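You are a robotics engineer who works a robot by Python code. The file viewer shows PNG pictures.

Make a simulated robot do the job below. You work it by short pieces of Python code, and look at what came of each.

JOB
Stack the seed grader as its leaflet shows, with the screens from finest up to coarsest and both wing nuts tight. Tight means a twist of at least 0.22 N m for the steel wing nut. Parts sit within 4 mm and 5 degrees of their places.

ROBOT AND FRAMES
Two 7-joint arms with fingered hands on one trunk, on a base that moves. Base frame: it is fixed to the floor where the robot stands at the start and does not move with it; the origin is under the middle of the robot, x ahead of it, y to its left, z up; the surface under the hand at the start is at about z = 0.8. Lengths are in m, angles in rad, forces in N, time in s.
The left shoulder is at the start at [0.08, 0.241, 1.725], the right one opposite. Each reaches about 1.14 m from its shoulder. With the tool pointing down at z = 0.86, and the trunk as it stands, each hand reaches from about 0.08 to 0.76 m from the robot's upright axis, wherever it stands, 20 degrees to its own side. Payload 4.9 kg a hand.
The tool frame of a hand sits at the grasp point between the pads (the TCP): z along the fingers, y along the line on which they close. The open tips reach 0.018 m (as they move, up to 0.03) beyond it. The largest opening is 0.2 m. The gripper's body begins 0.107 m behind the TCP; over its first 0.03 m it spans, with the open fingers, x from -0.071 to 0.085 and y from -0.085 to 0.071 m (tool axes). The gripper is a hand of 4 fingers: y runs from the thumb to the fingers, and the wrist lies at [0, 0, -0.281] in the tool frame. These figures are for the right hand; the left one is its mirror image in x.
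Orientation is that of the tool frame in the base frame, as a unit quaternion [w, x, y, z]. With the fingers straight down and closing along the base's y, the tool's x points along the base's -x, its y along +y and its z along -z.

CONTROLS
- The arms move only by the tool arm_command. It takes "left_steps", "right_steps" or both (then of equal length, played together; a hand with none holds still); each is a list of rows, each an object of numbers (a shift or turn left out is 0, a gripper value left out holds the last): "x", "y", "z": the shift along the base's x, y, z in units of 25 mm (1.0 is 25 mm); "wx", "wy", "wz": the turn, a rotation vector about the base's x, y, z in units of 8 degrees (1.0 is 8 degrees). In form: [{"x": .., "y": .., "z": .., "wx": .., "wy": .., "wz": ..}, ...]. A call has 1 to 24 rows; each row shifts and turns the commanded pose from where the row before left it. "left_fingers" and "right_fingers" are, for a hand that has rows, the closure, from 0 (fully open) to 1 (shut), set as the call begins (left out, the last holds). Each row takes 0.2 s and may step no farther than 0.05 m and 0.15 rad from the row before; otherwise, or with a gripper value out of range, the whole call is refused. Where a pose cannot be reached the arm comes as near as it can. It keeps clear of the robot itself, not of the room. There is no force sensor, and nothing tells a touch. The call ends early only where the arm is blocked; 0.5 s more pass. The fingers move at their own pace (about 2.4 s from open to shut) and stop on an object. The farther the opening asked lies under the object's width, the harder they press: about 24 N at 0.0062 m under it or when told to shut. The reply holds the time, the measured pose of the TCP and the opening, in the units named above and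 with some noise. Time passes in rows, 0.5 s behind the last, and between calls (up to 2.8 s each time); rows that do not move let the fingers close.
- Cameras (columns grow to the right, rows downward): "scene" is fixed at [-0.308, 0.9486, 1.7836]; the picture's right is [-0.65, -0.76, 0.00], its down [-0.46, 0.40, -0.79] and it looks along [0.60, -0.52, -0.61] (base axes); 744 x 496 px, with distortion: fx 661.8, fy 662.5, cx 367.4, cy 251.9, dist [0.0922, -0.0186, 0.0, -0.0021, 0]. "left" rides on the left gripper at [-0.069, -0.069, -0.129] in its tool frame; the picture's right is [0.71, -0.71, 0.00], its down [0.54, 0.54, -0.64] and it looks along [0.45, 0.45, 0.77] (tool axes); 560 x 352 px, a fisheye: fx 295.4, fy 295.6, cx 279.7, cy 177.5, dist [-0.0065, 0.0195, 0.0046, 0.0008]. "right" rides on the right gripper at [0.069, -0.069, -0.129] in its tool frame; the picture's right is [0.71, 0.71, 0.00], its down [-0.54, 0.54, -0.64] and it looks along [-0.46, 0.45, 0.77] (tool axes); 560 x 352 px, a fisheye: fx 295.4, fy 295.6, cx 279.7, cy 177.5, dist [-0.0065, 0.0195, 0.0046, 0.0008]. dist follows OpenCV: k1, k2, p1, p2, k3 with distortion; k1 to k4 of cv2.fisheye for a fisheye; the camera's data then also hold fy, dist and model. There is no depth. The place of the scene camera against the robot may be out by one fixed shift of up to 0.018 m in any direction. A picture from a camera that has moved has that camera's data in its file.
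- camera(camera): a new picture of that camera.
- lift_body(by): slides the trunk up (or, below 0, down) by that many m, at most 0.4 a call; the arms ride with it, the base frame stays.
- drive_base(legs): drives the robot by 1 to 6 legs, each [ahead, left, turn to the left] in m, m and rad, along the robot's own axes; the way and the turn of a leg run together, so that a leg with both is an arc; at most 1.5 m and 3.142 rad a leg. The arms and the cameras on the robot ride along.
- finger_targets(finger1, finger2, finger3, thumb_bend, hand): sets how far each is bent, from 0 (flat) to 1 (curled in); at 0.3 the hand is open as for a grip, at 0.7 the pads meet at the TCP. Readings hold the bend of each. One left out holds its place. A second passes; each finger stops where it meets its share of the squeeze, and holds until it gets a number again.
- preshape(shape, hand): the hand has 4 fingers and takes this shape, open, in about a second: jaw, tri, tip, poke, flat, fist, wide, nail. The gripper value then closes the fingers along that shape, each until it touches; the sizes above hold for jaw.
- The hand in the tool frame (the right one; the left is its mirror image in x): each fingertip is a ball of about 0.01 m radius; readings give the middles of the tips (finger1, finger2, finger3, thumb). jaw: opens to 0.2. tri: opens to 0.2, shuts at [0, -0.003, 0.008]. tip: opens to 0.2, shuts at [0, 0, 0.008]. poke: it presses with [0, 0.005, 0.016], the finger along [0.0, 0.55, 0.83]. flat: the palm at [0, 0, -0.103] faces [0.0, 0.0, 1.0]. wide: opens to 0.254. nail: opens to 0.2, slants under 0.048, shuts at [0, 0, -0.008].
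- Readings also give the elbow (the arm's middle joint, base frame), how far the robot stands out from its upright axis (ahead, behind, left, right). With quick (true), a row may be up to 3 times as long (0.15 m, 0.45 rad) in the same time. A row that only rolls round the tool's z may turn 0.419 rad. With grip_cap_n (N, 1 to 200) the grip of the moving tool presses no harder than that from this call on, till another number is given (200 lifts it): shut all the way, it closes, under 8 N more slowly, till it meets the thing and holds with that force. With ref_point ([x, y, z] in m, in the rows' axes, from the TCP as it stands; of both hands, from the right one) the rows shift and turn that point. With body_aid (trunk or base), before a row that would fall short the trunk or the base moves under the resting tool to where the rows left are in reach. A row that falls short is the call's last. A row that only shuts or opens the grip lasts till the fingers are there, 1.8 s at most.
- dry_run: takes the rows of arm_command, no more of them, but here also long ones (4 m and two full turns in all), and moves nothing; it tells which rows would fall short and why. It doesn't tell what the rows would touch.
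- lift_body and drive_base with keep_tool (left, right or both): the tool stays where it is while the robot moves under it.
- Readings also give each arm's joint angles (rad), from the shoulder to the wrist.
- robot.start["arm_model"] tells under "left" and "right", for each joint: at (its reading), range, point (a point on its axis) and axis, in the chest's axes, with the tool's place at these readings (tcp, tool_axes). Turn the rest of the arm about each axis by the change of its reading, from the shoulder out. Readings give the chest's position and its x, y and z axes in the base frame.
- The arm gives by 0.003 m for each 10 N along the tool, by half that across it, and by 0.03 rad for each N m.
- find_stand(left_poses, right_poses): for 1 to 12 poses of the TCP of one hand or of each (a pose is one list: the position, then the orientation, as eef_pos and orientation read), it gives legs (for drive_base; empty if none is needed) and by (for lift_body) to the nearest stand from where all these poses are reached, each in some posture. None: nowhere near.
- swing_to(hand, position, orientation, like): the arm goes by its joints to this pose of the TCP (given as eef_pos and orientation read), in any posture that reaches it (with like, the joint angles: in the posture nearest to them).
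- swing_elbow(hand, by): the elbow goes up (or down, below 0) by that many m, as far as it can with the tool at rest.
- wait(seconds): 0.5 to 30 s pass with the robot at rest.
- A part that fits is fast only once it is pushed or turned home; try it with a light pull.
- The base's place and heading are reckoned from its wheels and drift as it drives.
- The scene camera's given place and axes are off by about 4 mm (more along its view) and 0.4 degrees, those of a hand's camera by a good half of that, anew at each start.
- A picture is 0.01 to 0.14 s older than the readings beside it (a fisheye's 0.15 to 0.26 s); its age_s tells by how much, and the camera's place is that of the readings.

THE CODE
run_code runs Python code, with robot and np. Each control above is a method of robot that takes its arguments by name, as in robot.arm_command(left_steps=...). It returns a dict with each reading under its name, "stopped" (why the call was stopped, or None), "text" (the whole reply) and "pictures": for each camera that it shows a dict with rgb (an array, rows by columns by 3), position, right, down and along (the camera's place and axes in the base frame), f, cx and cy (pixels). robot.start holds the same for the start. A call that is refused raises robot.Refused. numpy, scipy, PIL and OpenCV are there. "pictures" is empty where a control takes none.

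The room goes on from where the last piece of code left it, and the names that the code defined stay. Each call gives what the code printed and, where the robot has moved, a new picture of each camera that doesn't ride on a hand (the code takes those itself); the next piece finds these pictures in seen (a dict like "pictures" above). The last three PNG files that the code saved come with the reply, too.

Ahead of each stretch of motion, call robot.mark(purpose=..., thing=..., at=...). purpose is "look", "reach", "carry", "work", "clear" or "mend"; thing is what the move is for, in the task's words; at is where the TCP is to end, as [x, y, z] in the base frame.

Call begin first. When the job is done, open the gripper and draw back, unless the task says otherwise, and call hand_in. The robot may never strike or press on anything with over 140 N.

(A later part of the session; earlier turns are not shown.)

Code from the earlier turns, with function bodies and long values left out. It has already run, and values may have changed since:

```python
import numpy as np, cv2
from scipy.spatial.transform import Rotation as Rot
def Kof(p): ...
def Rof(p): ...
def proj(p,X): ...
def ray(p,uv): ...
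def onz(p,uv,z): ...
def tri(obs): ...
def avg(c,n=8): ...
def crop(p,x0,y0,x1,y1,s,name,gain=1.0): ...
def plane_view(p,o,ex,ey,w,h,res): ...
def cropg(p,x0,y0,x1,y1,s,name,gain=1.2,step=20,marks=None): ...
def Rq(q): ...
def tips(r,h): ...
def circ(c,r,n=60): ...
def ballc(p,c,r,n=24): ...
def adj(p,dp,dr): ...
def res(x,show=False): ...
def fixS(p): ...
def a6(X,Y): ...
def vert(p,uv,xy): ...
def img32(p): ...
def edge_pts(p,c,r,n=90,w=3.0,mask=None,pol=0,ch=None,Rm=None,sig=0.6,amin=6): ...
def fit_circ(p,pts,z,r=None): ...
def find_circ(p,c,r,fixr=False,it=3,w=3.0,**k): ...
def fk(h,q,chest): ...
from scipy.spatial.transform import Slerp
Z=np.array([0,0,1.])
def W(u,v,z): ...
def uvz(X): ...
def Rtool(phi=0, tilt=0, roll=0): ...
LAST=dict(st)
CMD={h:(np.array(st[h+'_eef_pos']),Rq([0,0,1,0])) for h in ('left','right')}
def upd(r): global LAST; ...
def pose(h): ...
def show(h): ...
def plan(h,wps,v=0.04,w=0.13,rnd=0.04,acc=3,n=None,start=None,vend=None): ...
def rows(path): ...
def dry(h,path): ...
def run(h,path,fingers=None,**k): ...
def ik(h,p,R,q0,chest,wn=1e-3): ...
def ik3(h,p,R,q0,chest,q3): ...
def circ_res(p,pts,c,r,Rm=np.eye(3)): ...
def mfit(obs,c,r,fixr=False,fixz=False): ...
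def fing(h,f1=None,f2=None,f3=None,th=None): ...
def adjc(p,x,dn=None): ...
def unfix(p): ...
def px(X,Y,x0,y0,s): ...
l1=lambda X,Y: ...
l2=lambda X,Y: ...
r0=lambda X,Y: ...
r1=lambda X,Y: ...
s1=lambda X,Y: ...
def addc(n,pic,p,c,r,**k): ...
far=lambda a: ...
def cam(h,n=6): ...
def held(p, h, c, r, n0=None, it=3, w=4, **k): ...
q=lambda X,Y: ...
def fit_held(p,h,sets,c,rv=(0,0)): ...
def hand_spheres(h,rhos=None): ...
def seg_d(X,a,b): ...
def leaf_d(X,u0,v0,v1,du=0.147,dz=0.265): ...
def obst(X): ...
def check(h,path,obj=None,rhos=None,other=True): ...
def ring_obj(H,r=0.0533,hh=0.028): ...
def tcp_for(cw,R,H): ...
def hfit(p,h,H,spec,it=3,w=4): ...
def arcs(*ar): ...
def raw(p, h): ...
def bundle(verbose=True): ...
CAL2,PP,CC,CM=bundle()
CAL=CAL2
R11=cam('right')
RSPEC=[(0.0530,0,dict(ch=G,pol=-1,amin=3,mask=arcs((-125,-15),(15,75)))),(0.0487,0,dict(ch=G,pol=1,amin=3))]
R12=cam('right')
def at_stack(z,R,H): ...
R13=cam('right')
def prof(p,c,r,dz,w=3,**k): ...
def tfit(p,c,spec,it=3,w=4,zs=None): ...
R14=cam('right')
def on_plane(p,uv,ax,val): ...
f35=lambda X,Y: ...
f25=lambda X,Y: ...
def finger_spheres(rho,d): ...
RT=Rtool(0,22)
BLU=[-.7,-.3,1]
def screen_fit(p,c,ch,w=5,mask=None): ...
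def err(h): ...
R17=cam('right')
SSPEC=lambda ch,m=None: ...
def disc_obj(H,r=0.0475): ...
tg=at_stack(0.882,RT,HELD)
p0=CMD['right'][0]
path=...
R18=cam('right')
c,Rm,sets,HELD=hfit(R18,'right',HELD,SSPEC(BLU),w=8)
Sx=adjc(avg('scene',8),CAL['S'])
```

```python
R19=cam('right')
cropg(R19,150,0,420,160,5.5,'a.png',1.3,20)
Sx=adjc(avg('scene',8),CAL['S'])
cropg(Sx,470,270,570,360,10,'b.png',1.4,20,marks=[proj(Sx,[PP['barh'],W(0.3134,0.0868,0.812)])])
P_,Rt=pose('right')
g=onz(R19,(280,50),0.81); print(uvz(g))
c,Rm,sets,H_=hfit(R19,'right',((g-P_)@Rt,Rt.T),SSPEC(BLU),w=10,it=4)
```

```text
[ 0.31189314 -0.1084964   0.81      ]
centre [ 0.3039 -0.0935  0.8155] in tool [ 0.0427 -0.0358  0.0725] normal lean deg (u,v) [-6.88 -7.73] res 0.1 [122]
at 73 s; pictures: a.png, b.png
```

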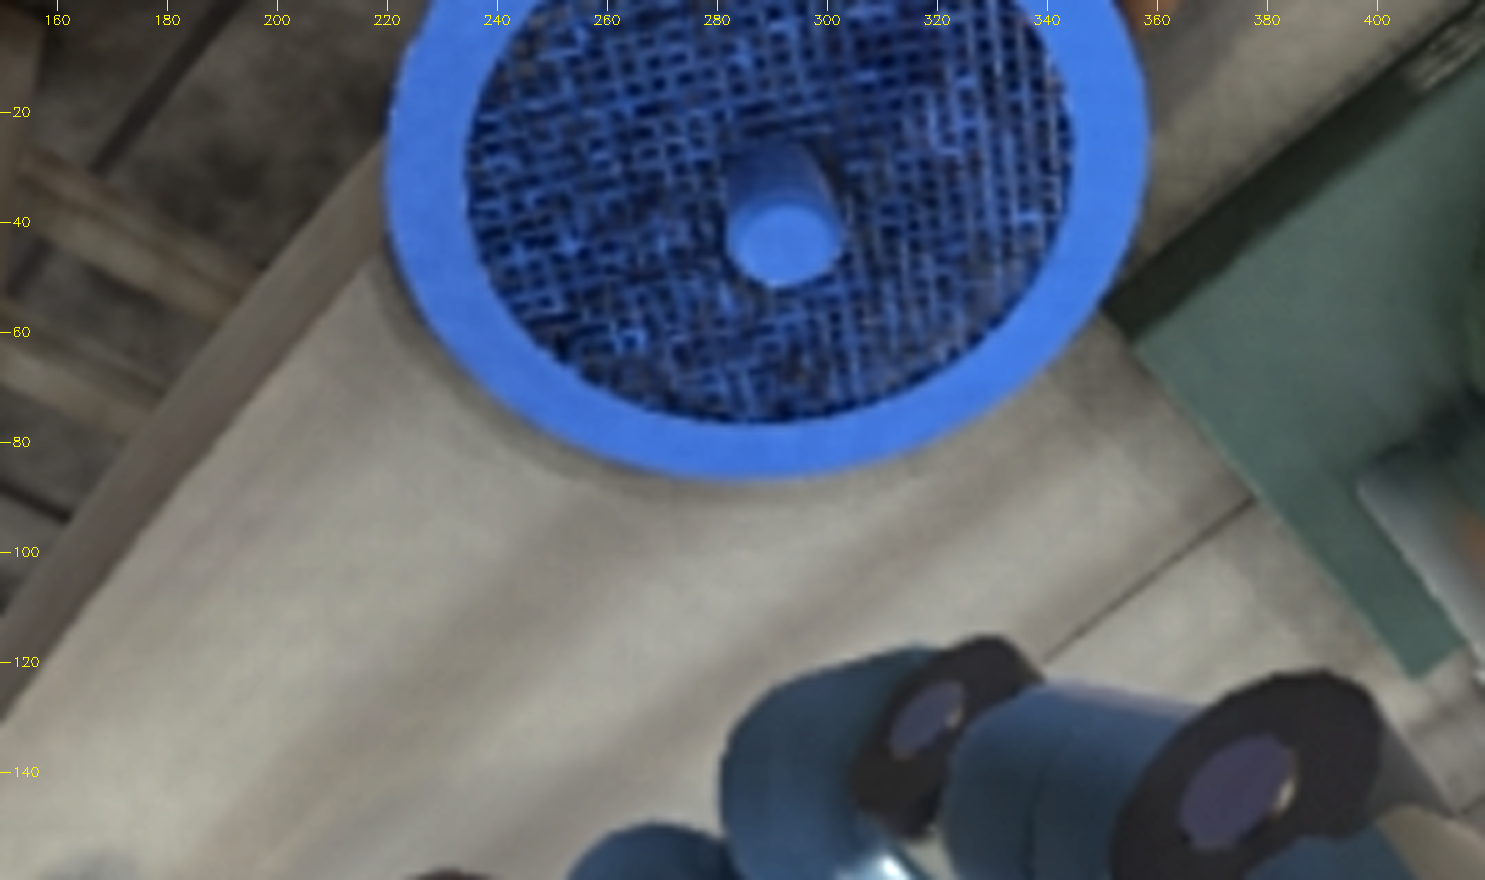

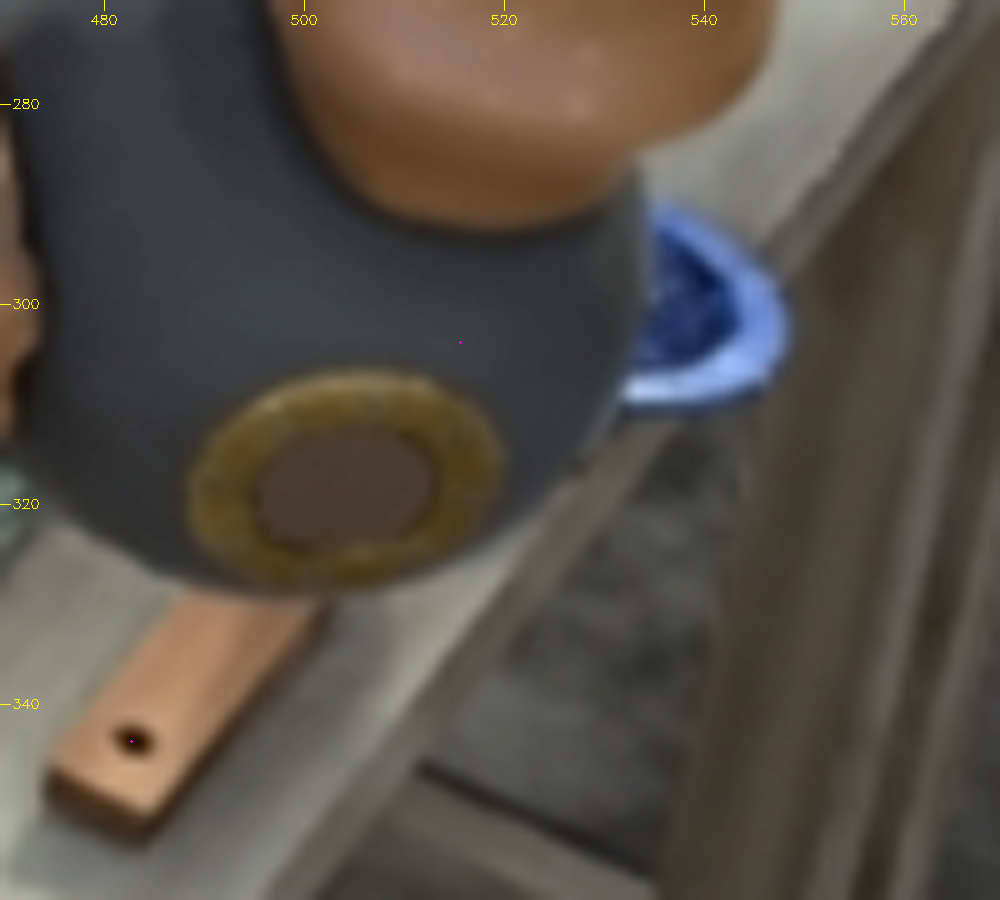

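```python
def Rn_tool(n,phi):
    n=np.array(n,float); n/=np.linalg.norm(n); ax=np.cross(Z,n); s=np.linalg.norm(ax)
    return (Rot.from_rotvec(ax/s*np.arcsin(s)).as_matrix() if s>1e-9 else np.eye(3))@Rtool(phi)
PTS19=sets[0][0]; cB,RmB=c.copy(),Rm.copy(); nB=RmB[:,2]
RB=Rn_tool(nB,45)
robot.mark(purpose='mend',thing='blue screen',at=list(cB+0.02*nB))
path=plan('right',[(cB+0.062*nB,RB)],v=0.02,w=0.11)
check('right',path); dry('right',path)
run('right',path,fingers=0.84)
R20=cam('right'); P_,Rt=pose('right')
c,Rm,sets,H_=hfit(R20,'right',((cB-P_)@Rt,Rt.T@RmB),SSPEC(BLU),w=8,it=4)
cropg(R20,120,0,440,260,4.5,'a.png',1.3,20,marks=[sets[0][0]])
```

```text
clear: {'hand-postB': (12, 6)} rows 10 q4 min 2.19 q6 -1.59..-1.31 q7 -0.53..0.21
10 rows: every row is in reach
right fingertips at the last pose, as now bent (base frame): [[0.304, -0.024, 0.873], [0.37, 0.065, 0.891], [0.323, -0.035, 0.869], [0.324, -0.01, 0.932]]
right t 75.0 uvz [ 0.295  -0.1018  0.8778] err mm [-1.4 -0.   1.3] rot err deg [-0.07 -0.01  0.  ] w 0.0338
  bend [0.64, 0.62, 0.64, 0.63] tips [[0.0253, 0.0006, 0.0088], [0.0002, 0.0317, 0.0083], [-0.0251, -0.0005, 0.0084], [-0.0002, -0.0254, 0.0078]]
  q [-0.431, -0.443, -0.157, 2.19, 0.019, -1.592, -0.452] elbow [-0.0609, -0.3004, 1.1239] chest z 1.5431
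centre [ 0.3027 -0.096   0.8116] in tool [-0.0019 -0.0025  0.0668] normal lean deg (u,v) [ -0.52 -11.  ] res 0.11 [123]
at 75 s; pictures: scene, a.png
```

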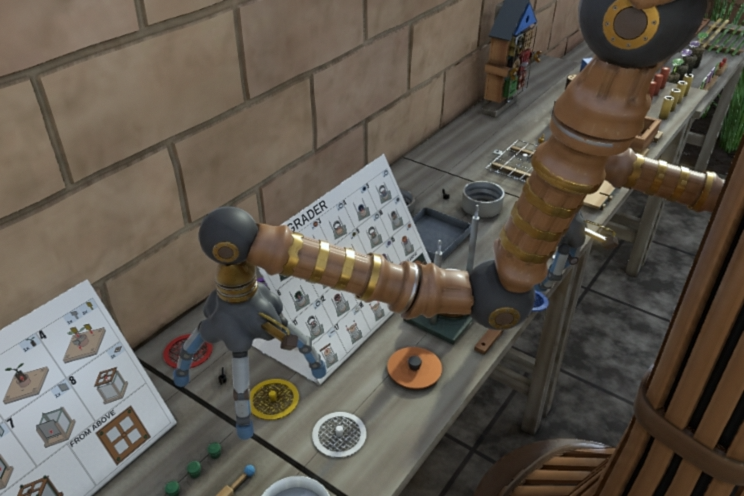

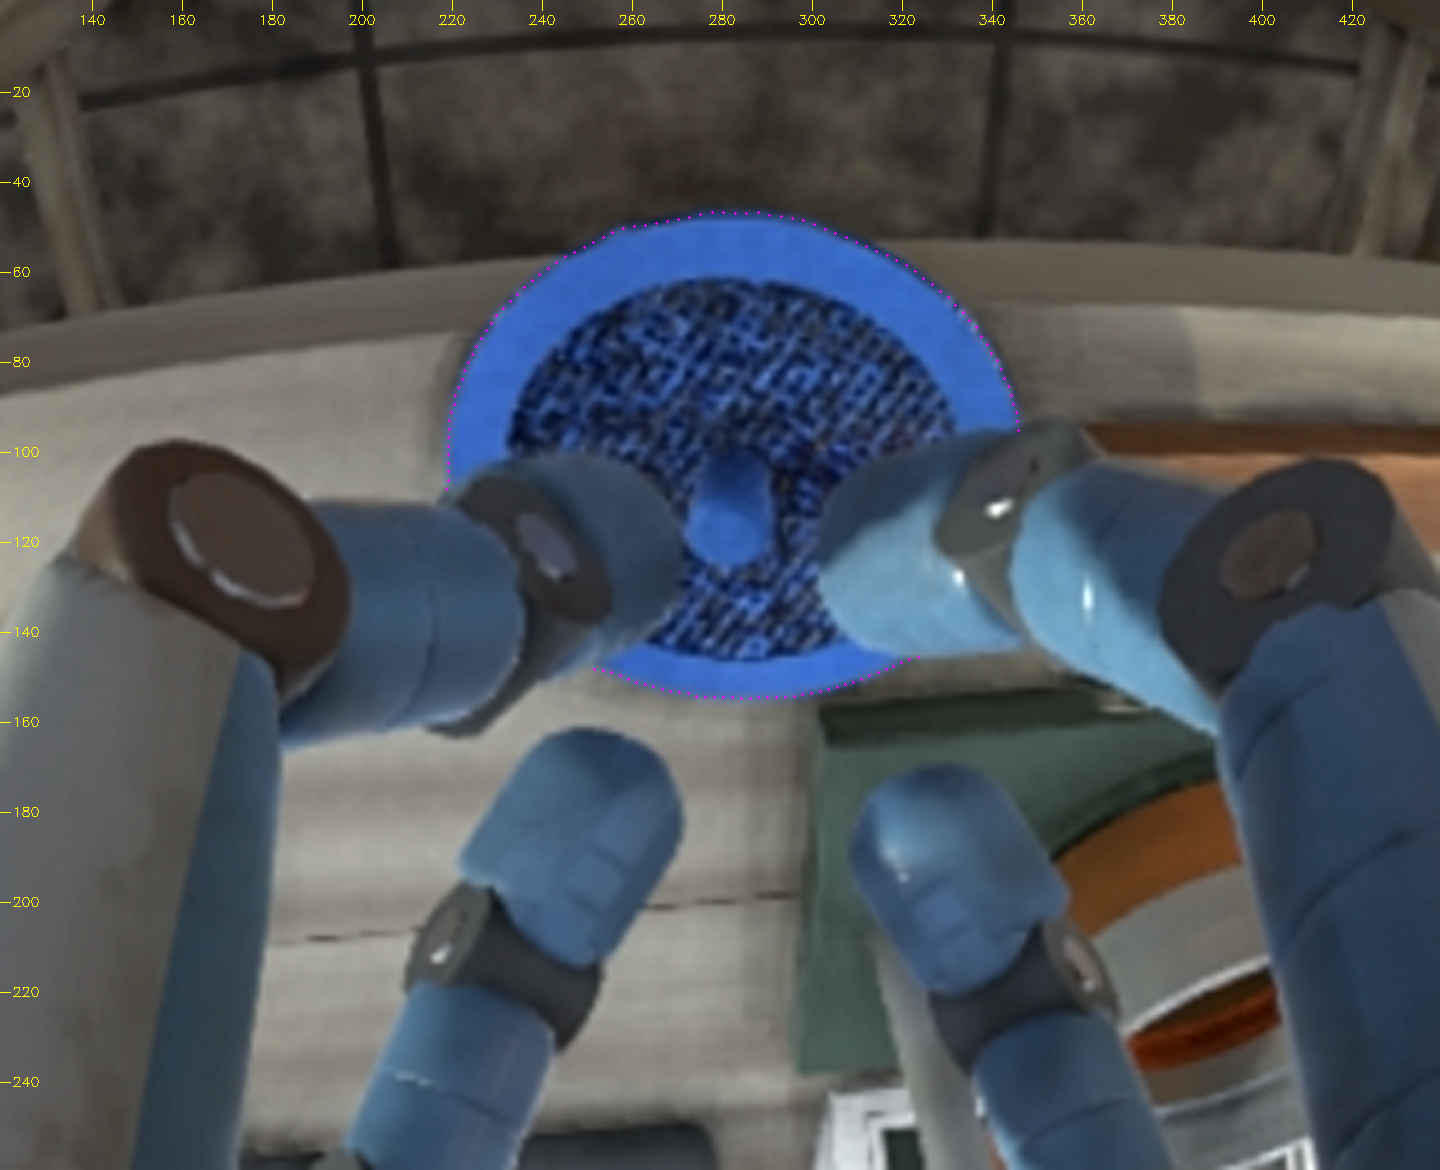

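```python
cB,RmB=c.copy(),Rm.copy(); nB=RmB[:,2]; RB=Rn_tool(nB,45)
tg=cB+0.0225*nB-W(0.001,0,0)-err('right')*0.5
path=plan('right',[(tg+0.018*nB,RB),(tg,RB)],v=0.012,rnd=0.01)
run('right',path,fingers=0.88)
R21=cam('right'); P_,Rt=pose('right')
c,Rm,sets,H_=hfit(R21,'right',((cB-P_)@Rt,Rt.T@RmB),SSPEC(BLU),w=6,it=4)
cropg(R21,180,60,400,240,6.5,'a.png',1.3,20,marks=[sets[0][0]]+[ballc(R21,t,0.01) for t in tips(LAST,'right')])
```

```text
right t 76.7 uvz [ 0.3007 -0.1012  0.8338] err mm [-1.5 -0.8  0.7] rot err deg [ 0.   -0.13 -0.15] w 0.024
  bend [0.65, 0.65, 0.65, 0.65] tips [[0.0217, 0.0004, 0.0079], [-0.0013, 0.0205, 0.0085], [-0.0203, 0.0, 0.0077], [0.0003, -0.0221, 0.008]]
  q [-0.396, -0.377, -0.119, 2.039, 0.141, -1.599, -0.501] elbow [-0.0365, -0.2843, 1.114] chest z 1.5426
centre [ 0.3033 -0.0936  0.8121] in tool [0.0007 0.0039 0.0227] normal lean deg (u,v) [ -0.57 -10.68] res 0.19 [97]
at 77 s; pictures: scene, a.png
```

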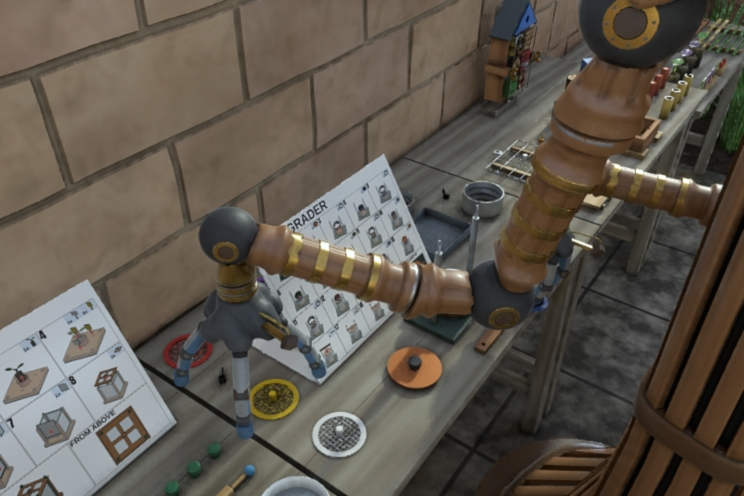

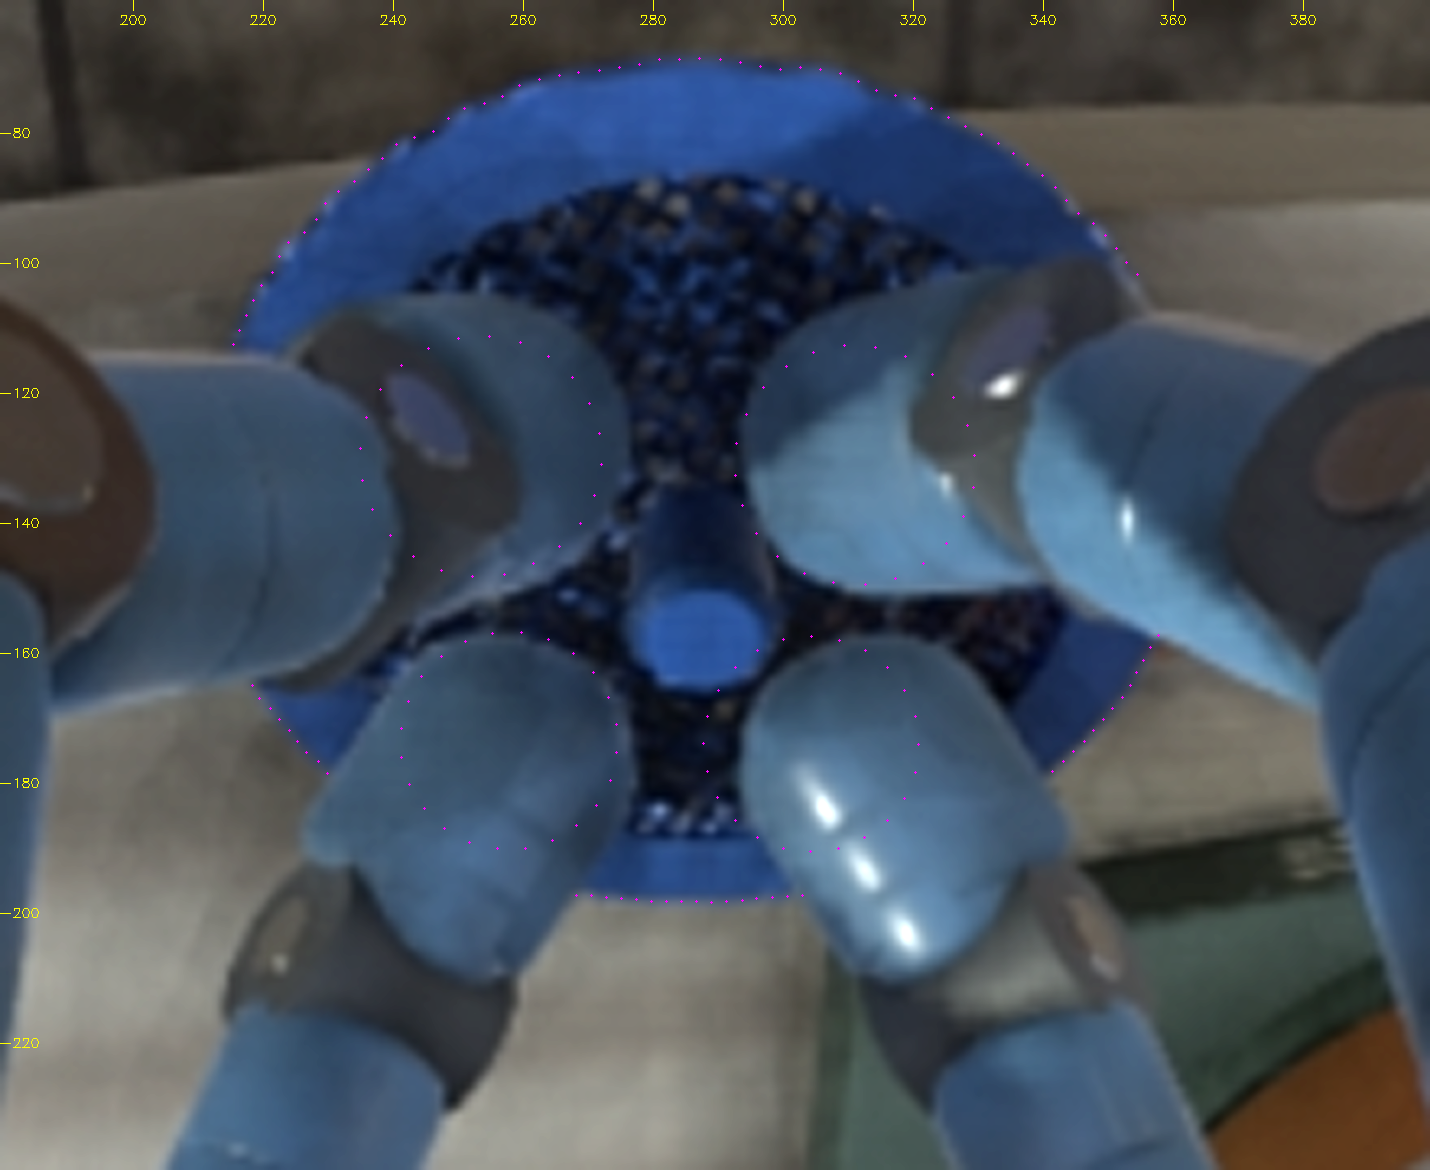

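```python
run('right',plan('right',[(CMD['right'][0]+RB@[0.0005,0.0026,0.003],None)],n=2))
R21=cam('right'); P_,Rt=pose('right')
c,Rm,sets,H_=hfit(R21,'right',((c-P_)@Rt,Rt.T@Rm),SSPEC(BLU),w=6,it=4)
cropg(R21,180,60,400,240,6.5,'a.png',1.3,20,marks=[sets[0][0]])
```

```text
right t 77.5 uvz [ 0.3022 -0.0979  0.8317] err mm [-1.5 -0.3  1.1] rot err deg [ 0.   -0.13 -0.15] w 0.0245
  bend [0.65, 0.65, 0.65, 0.65] tips [[0.0217, 0.0004, 0.0079], [-0.0013, 0.0205, 0.0085], [-0.0203, 0.0, 0.0077], [0.0003, -0.0221, 0.008]]
  q [-0.398, -0.372, -0.124, 2.03, 0.14, -1.592, -0.497] elbow [-0.0375, -0.2857, 1.1113] chest z 1.5426
centre [ 0.3042 -0.0951  0.8101] in tool [-0.0022  0.0002  0.0218] normal lean deg (u,v) [ -0.58 -10.7 ] res 0.2 [95]
at 77 s; pictures: scene, a.png
```

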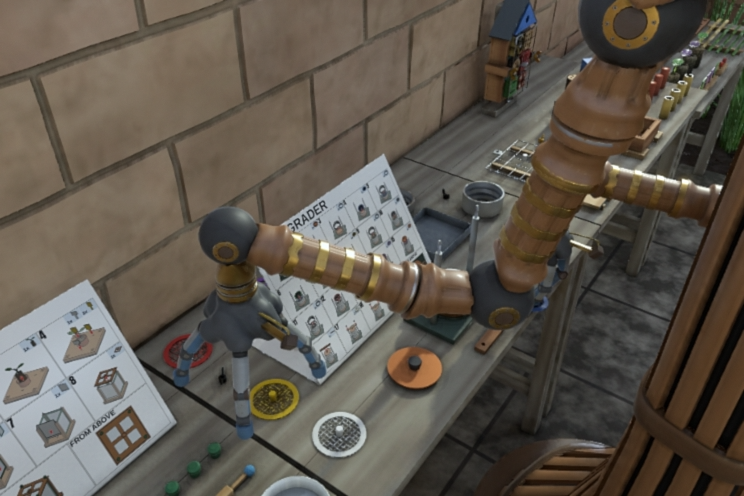

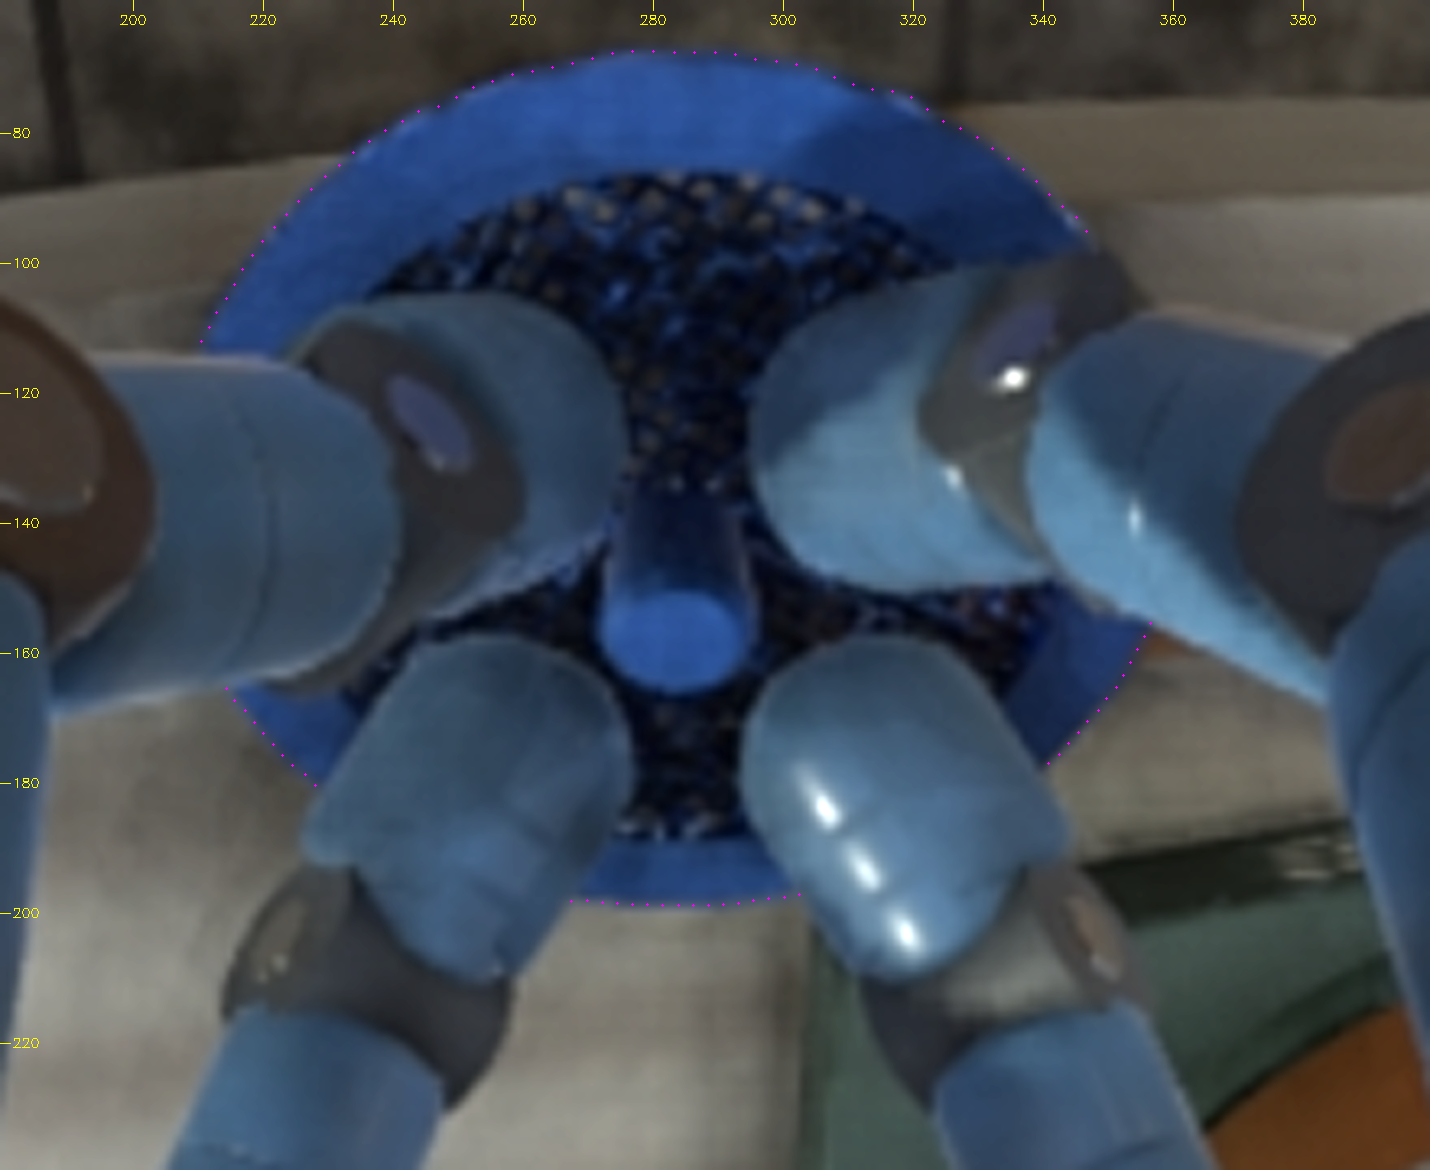

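```python
a40=np.radians(40.0); s_,c_=np.sin(a40),np.cos(a40); k=np.sqrt(.5)
MOUNT={'right':(np.array([.069,-.069,-.129]),np.array([[k,k,0],[-c_*k,c_*k,-s_],[-s_*k,s_*k,c_]])),
       'left':(np.array([-.069,-.069,-.129]),np.array([[k,-k,0],[c_*k,c_*k,-s_],[s_*k,s_*k,c_]]))}
MLOG=[]
def mount(p,h,P_,Rt):
    q=dict(p); q['position']=P_+Rt@MOUNT[h][0]; q['right'],q['down'],q['along']=MOUNT[h][1]@Rt.T; return adjc(q,CAL[h[0].upper()])
FUSED={}
def pose(h):
    if h in FUSED and FUSED[h][0]==LAST['t']: return FUSED[h][1],FUSED[h][2]
    return np.array(LAST[h+'_eef_pos']),Rq(LAST[h+'_orientation'])
def cam(h,n=6):
    p=avg(h,n); P_,Rt=np.array(LAST[h+'_eef_pos']),Rq(LAST[h+'_orientation'])
    Rc=Rof(p).T@MOUNT[h][1]; MLOG.append((h,(p['position']-P_)@Rt,Rot.from_matrix(Rt.T@Rc).as_rotvec()))
    Rf=Slerp([0,1],Rot.from_matrix([Rt,Rc]))(0.7).as_matrix(); Pf=(P_+p['position']-Rf@MOUNT[h][0])/2
    FUSED[h]=(LAST['t'],Pf,Rf); return mount(p,h,Pf,Rf)
def in_tool(p,h,c0,n0,spec,w=6):
    Rt=Rtool(); q=mount(p,h,np.zeros(3),Rt); sv=FUSED.get(h); FUSED[h]=(LAST['t'],np.zeros(3),Rt)
    n=np.array(n0,float); n/=np.linalg.norm(n); x=np.cross([0,1,0],n); x/=np.linalg.norm(x)
    o=hfit(q,h,(np.array(c0,float),np.c_[x,np.cross(n,x),n]),spec,w=w,it=4)
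    if sv is None: FUSED.pop(h)
    else: FUSED[h]=sv
    return o
print('rings'); 
for p in (R11,R12,R13,R14): in_tool(p,'right',[0,0.04,-0.003],[0,0,-1],RSPEC,w=3)
print('screen now'); in_tool(R21,'right',[0,0,0.021],[0,0,-1],SSPEC(BLU));
print('screen in the first pinch'); in_tool(R17,'right',[0,-0.004,0.021],[0,0.375,-0.927],SSPEC(BLU));
R21=cam('right'); print(MLOG)
```

```text
rings
centre [0.0398 0.0004 0.0019] in tool [ 0.0004  0.0398 -0.0019] normal lean deg (u,v) [ 0.23 -0.09] res 0.1 [19, 154]
centre [0.0399 0.0003 0.0012] in tool [ 0.0003  0.0399 -0.0012] normal lean deg (u,v) [0.03 0.11] res 0.11 [43, 81]
centre [0.0399 0.0004 0.001 ] in tool [ 0.0004  0.0399 -0.001 ] normal lean deg (u,v) [0.25 0.17] res 0.1 [58, 152]
centre [0.0397 0.0003 0.0016] in tool [ 0.0003  0.0397 -0.0016] normal lean deg (u,v) [ 0.27 -0.17] res 0.1 [57, 146]
screen now
centre [-0.0002 -0.0001 -0.0214] in tool [-0.0001 -0.0002  0.0214] normal lean deg (u,v) [0.27 0.27] res 0.2 [95]
screen in the first pinch
centre [-0.0059  0.0009 -0.0223] in tool [ 0.0009 -0.0059  0.0223] normal lean deg (u,v) [21.07 -0.36] res 0.18 [125]
[('right', array([ 0.06671641, -0.06861342, -0.12853937]), array([-0.00035163,  0.00087701, -0.00012524]))]
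at 77 s; pictures: none, as the robot has not moved
```

```python
def knob_h(p,c,Rm,uv):
    n=Rm[:,2]; hs=np.linspace(0.005,0.025,201); d=np.linalg.norm(proj(p,c+hs[:,None]*n)-uv,axis=1); return hs[d.argmin()],d.min()
P_,Rt=pose('right')
c,Rm,sets,H_=hfit(R21,'right',(np.array([0,0,0.0214]),Rt.T@RmB),SSPEC(BLU),w=4)
print('knob height',knob_h(R21,c,Rm,px(677,641,180,60,6.5)))
run('right',plan('right',[(CMD['right'][0]+RB@[0,0,0.003],None)],n=2))
R22=cam('right')
c,Rm,sets,H_=hfit(R22,'right',H_,SSPEC(BLU),w=6,it=4)
cropg(R22,180,60,400,240,6.5,'a.png',1.3,20,marks=[sets[0][0]])
```

```text
centre [ 0.3033 -0.0946  0.8105] in tool [-0.     -0.0002  0.0213] normal lean deg (u,v) [ -0.56 -10.69] res 0.2 [96]
knob height (np.float64(0.0159), np.float64(0.43815672947901463))
right t 78.0 uvz [ 0.3023 -0.0977  0.8313] err mm [-1.5 -0.7  3.7] rot err deg [ 0.04 -0.3  -0.02] w 0.0248
  bend [0.66, 0.65, 0.66, 0.65] tips [[0.0217, 0.0004, 0.0079], [-0.0013, 0.0205, 0.0085], [-0.0203, 0.0, 0.0077], [0.0003, -0.0221, 0.008]]
  q [-0.398, -0.372, -0.124, 2.028, 0.138, -1.59, -0.497] elbow [-0.0375, -0.2857, 1.1113] chest z 1.5428
centre [ 0.3033 -0.0942  0.8109] in tool [ 0.0003 -0.0001  0.0205] normal lean deg (u,v) [ -1.26 -10.75] res 0.21 [95]
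at 78 s; pictures: scene, a.png
```

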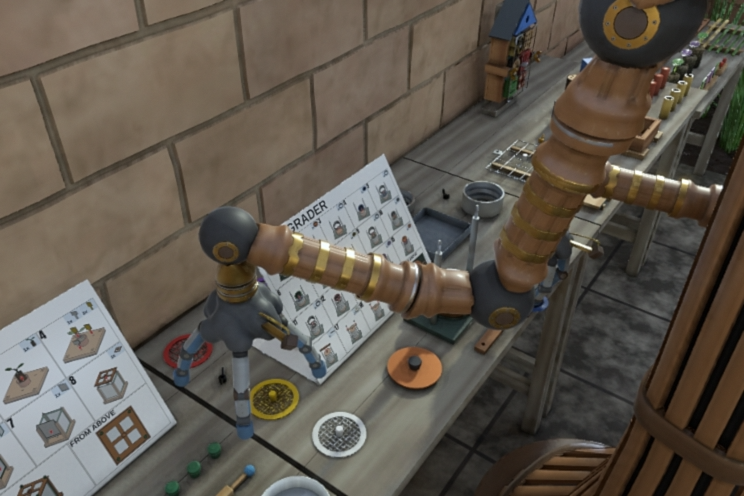

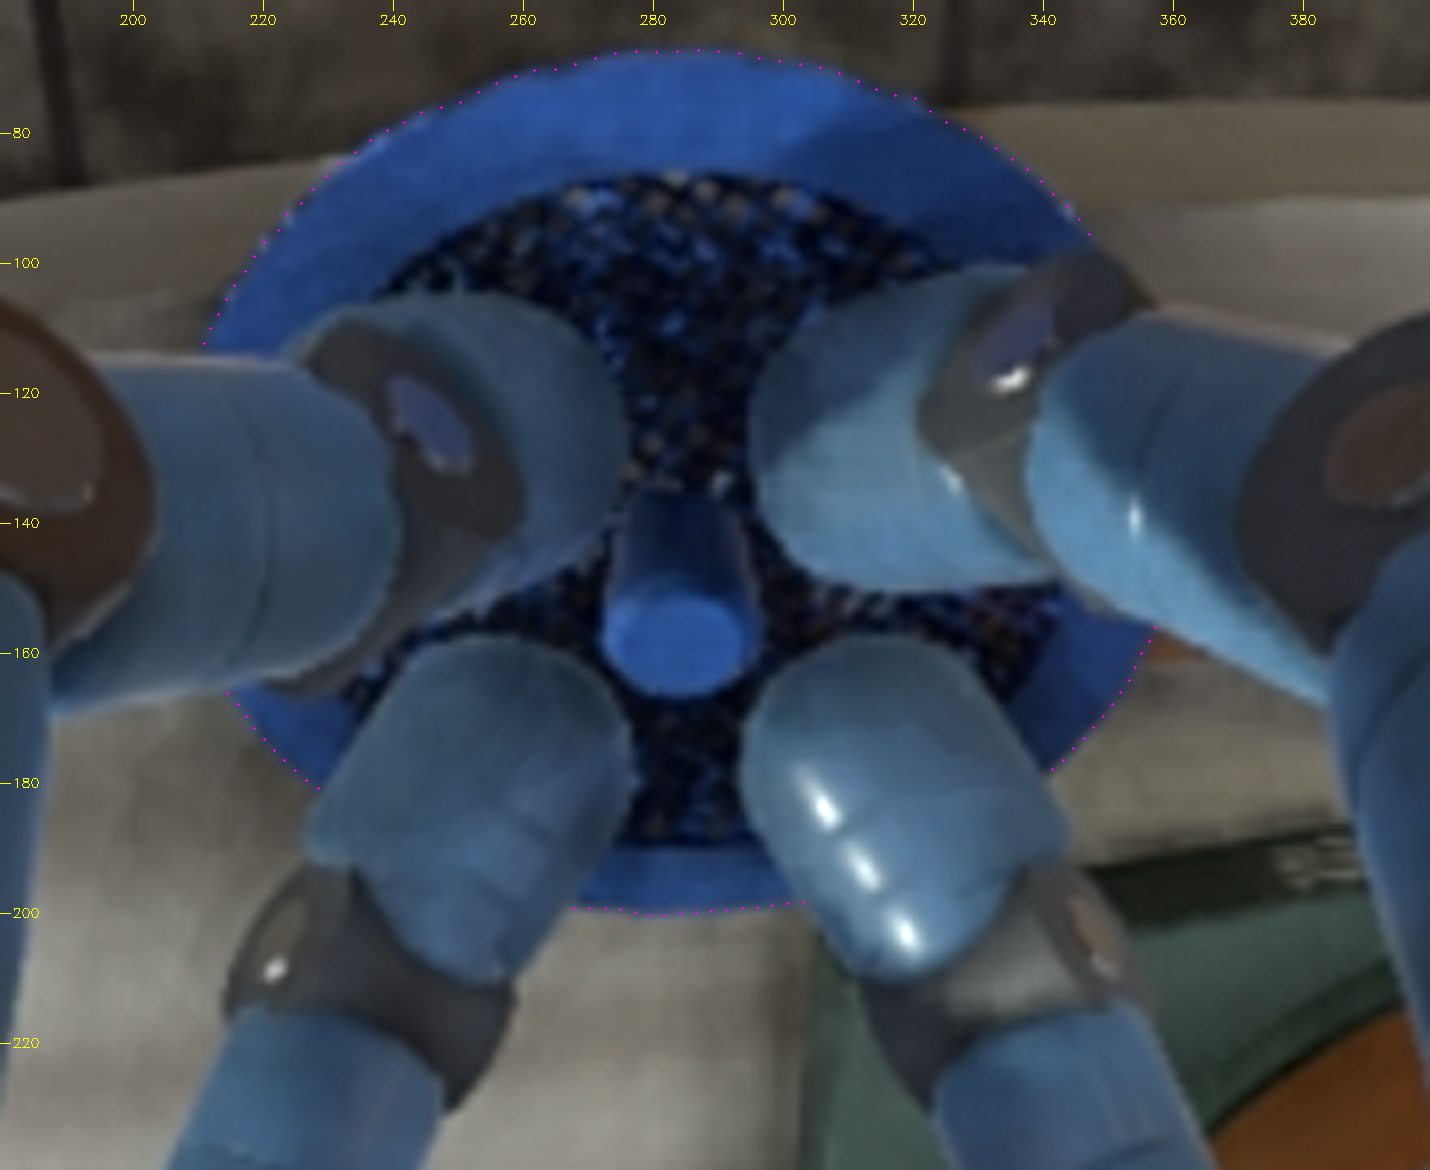

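```python
def shut(h,val=1.0,cap=None,n=1):
    kw={h+'_steps':[{'x':0}]*n,h+'_fingers':val}
    if cap is not None: kw['grip_cap_n']=cap
    r=upd(robot.arm_command(**kw)); show(h); return r
p0=CMD['right'][0]; up=p0-RB@[0,0,0.002]
run('right',[(p0,RB),(up,RB)]+[(up,RB)]*5,fingers=1.0,grip_cap_n=7)
R22=cam('right')
c,Rm,sets,H_=hfit(R22,'right',H_,SSPEC(BLU),w=6,it=4)
cropg(R22,180,60,400,240,6.5,'a.png',1.3,20,marks=[sets[0][0]])
```

```text
right t 79.3 uvz [ 0.3031 -0.0975  0.8305] err mm [-0.7 -0.1  0.9] rot err deg [ 0.04 -0.3  -0.02] w 0.0107
  bend [0.69, 0.69, 0.68, 0.68] tips [[0.0142, -0.0008, 0.0079], [0.0002, 0.0132, 0.0072], [-0.0145, -0.0001, 0.0079], [0.0001, -0.0152, 0.0075]]
  q [-0.398, -0.372, -0.126, 2.03, 0.138, -1.592, -0.494] elbow [-0.0352, -0.2855, 1.1099] chest z 1.5426
centre [ 0.3037 -0.0947  0.8111] in tool [-0.0004 -0.0007  0.0208] normal lean deg (u,v) [ -1.22 -10.89] res 0.21 [110]
at 79 s; pictures: scene, a.png
```

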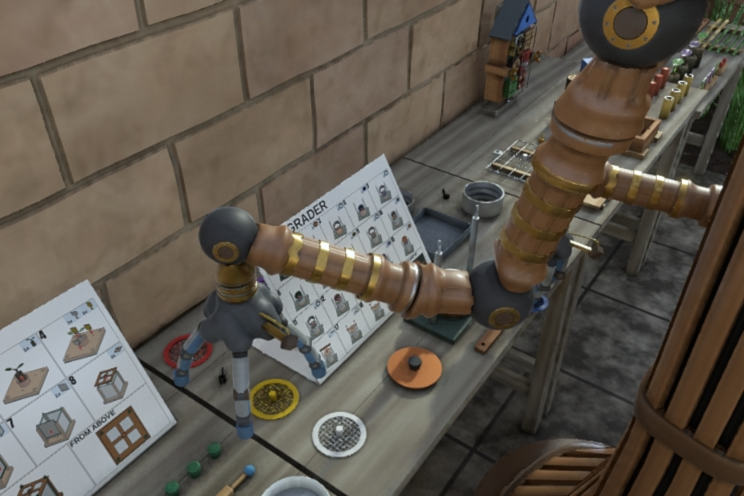

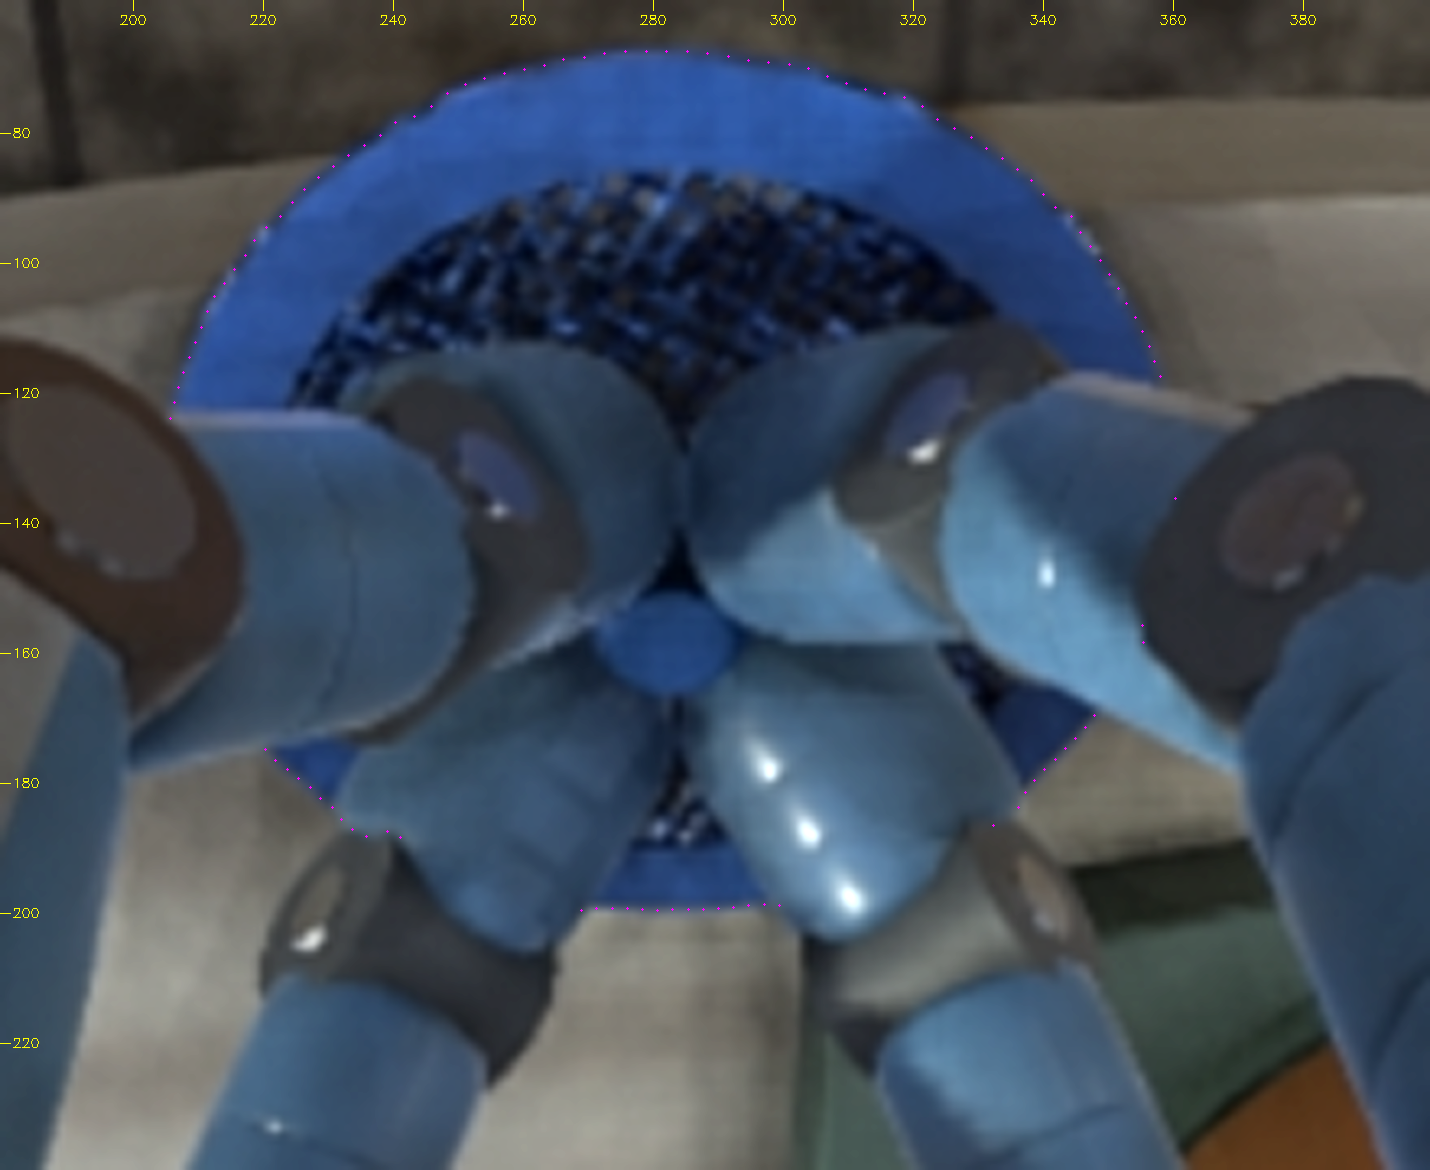

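```python
HELD=H_
run('right',plan('right',[(CMD['right'][0]+W(0.004,0.002,0.022),None)],v=0.008,acc=2))
R23=cam('right')
c,Rm,sets,HELD=hfit(R23,'right',HELD,SSPEC(BLU),w=6,it=4); print('normal in tool',HELD[1][:,2].round(3))
print('knob',knob_h(R23,c,Rm,px(672,643,180,60,6.5)))
cropg(R23,180,40,400,240,6.5,'a.png',1.3,20,marks=[sets[0][0]])
# ring ledge depth from the earlier close view
o=in_tool(R14,'right',[0,0.04,-0.002],[0,0,-1],RSPEC,w=3); q14=mount(R14,'right',np.zeros(3),Rtool()); c14=o[0]
cropg(q14,240,120,420,260,8,'b.png',1.4,20,marks=[(proj(q14,circ(c14+[0,0,-d],0.0487,90)),col) for d,col in [(0.014,(255,0,0)),(0.018,(0,255,0))]]+[(proj(q14,circ(c14+[0,0,-d],0.043,90)),col) for d,col in [(0.018,(255,255,0)),(0.028,(0,255,255))]])
```

```text
right t 80.5 uvz [ 0.3058 -0.0963  0.8523] err mm [-1.9 -0.9  0.7] rot err deg [ 0.   -0.13 -0.15] w 0.0107
  bend [0.69, 0.69, 0.68, 0.68] tips [[0.0142, -0.0008, 0.0079], [0.0002, 0.0132, 0.0072], [-0.0145, -0.0001, 0.0079], [0.0001, -0.0152, 0.0075]]
  q [-0.398, -0.361, -0.129, 2.075, 0.138, -1.646, -0.483] elbow [-0.0347, -0.2832, 1.1103] chest z 1.5426
centre [ 0.3058 -0.0928  0.8326] in tool [-0.0001 -0.0006  0.0205] normal lean deg (u,v) [ -0.94 -10.92] res 0.13 [108]
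normal in tool [ 0.005 -0.002 -1.   ]
knob (np.float64(0.0158), np.float64(0.5519311374106418))
centre [0.0397 0.0003 0.0016] in tool [ 0.0003  0.0397 -0.0016] normal lean deg (u,v) [ 0.27 -0.17] res 0.1 [57, 146]
at 81 s; pictures: scene, a.png, b.png
```

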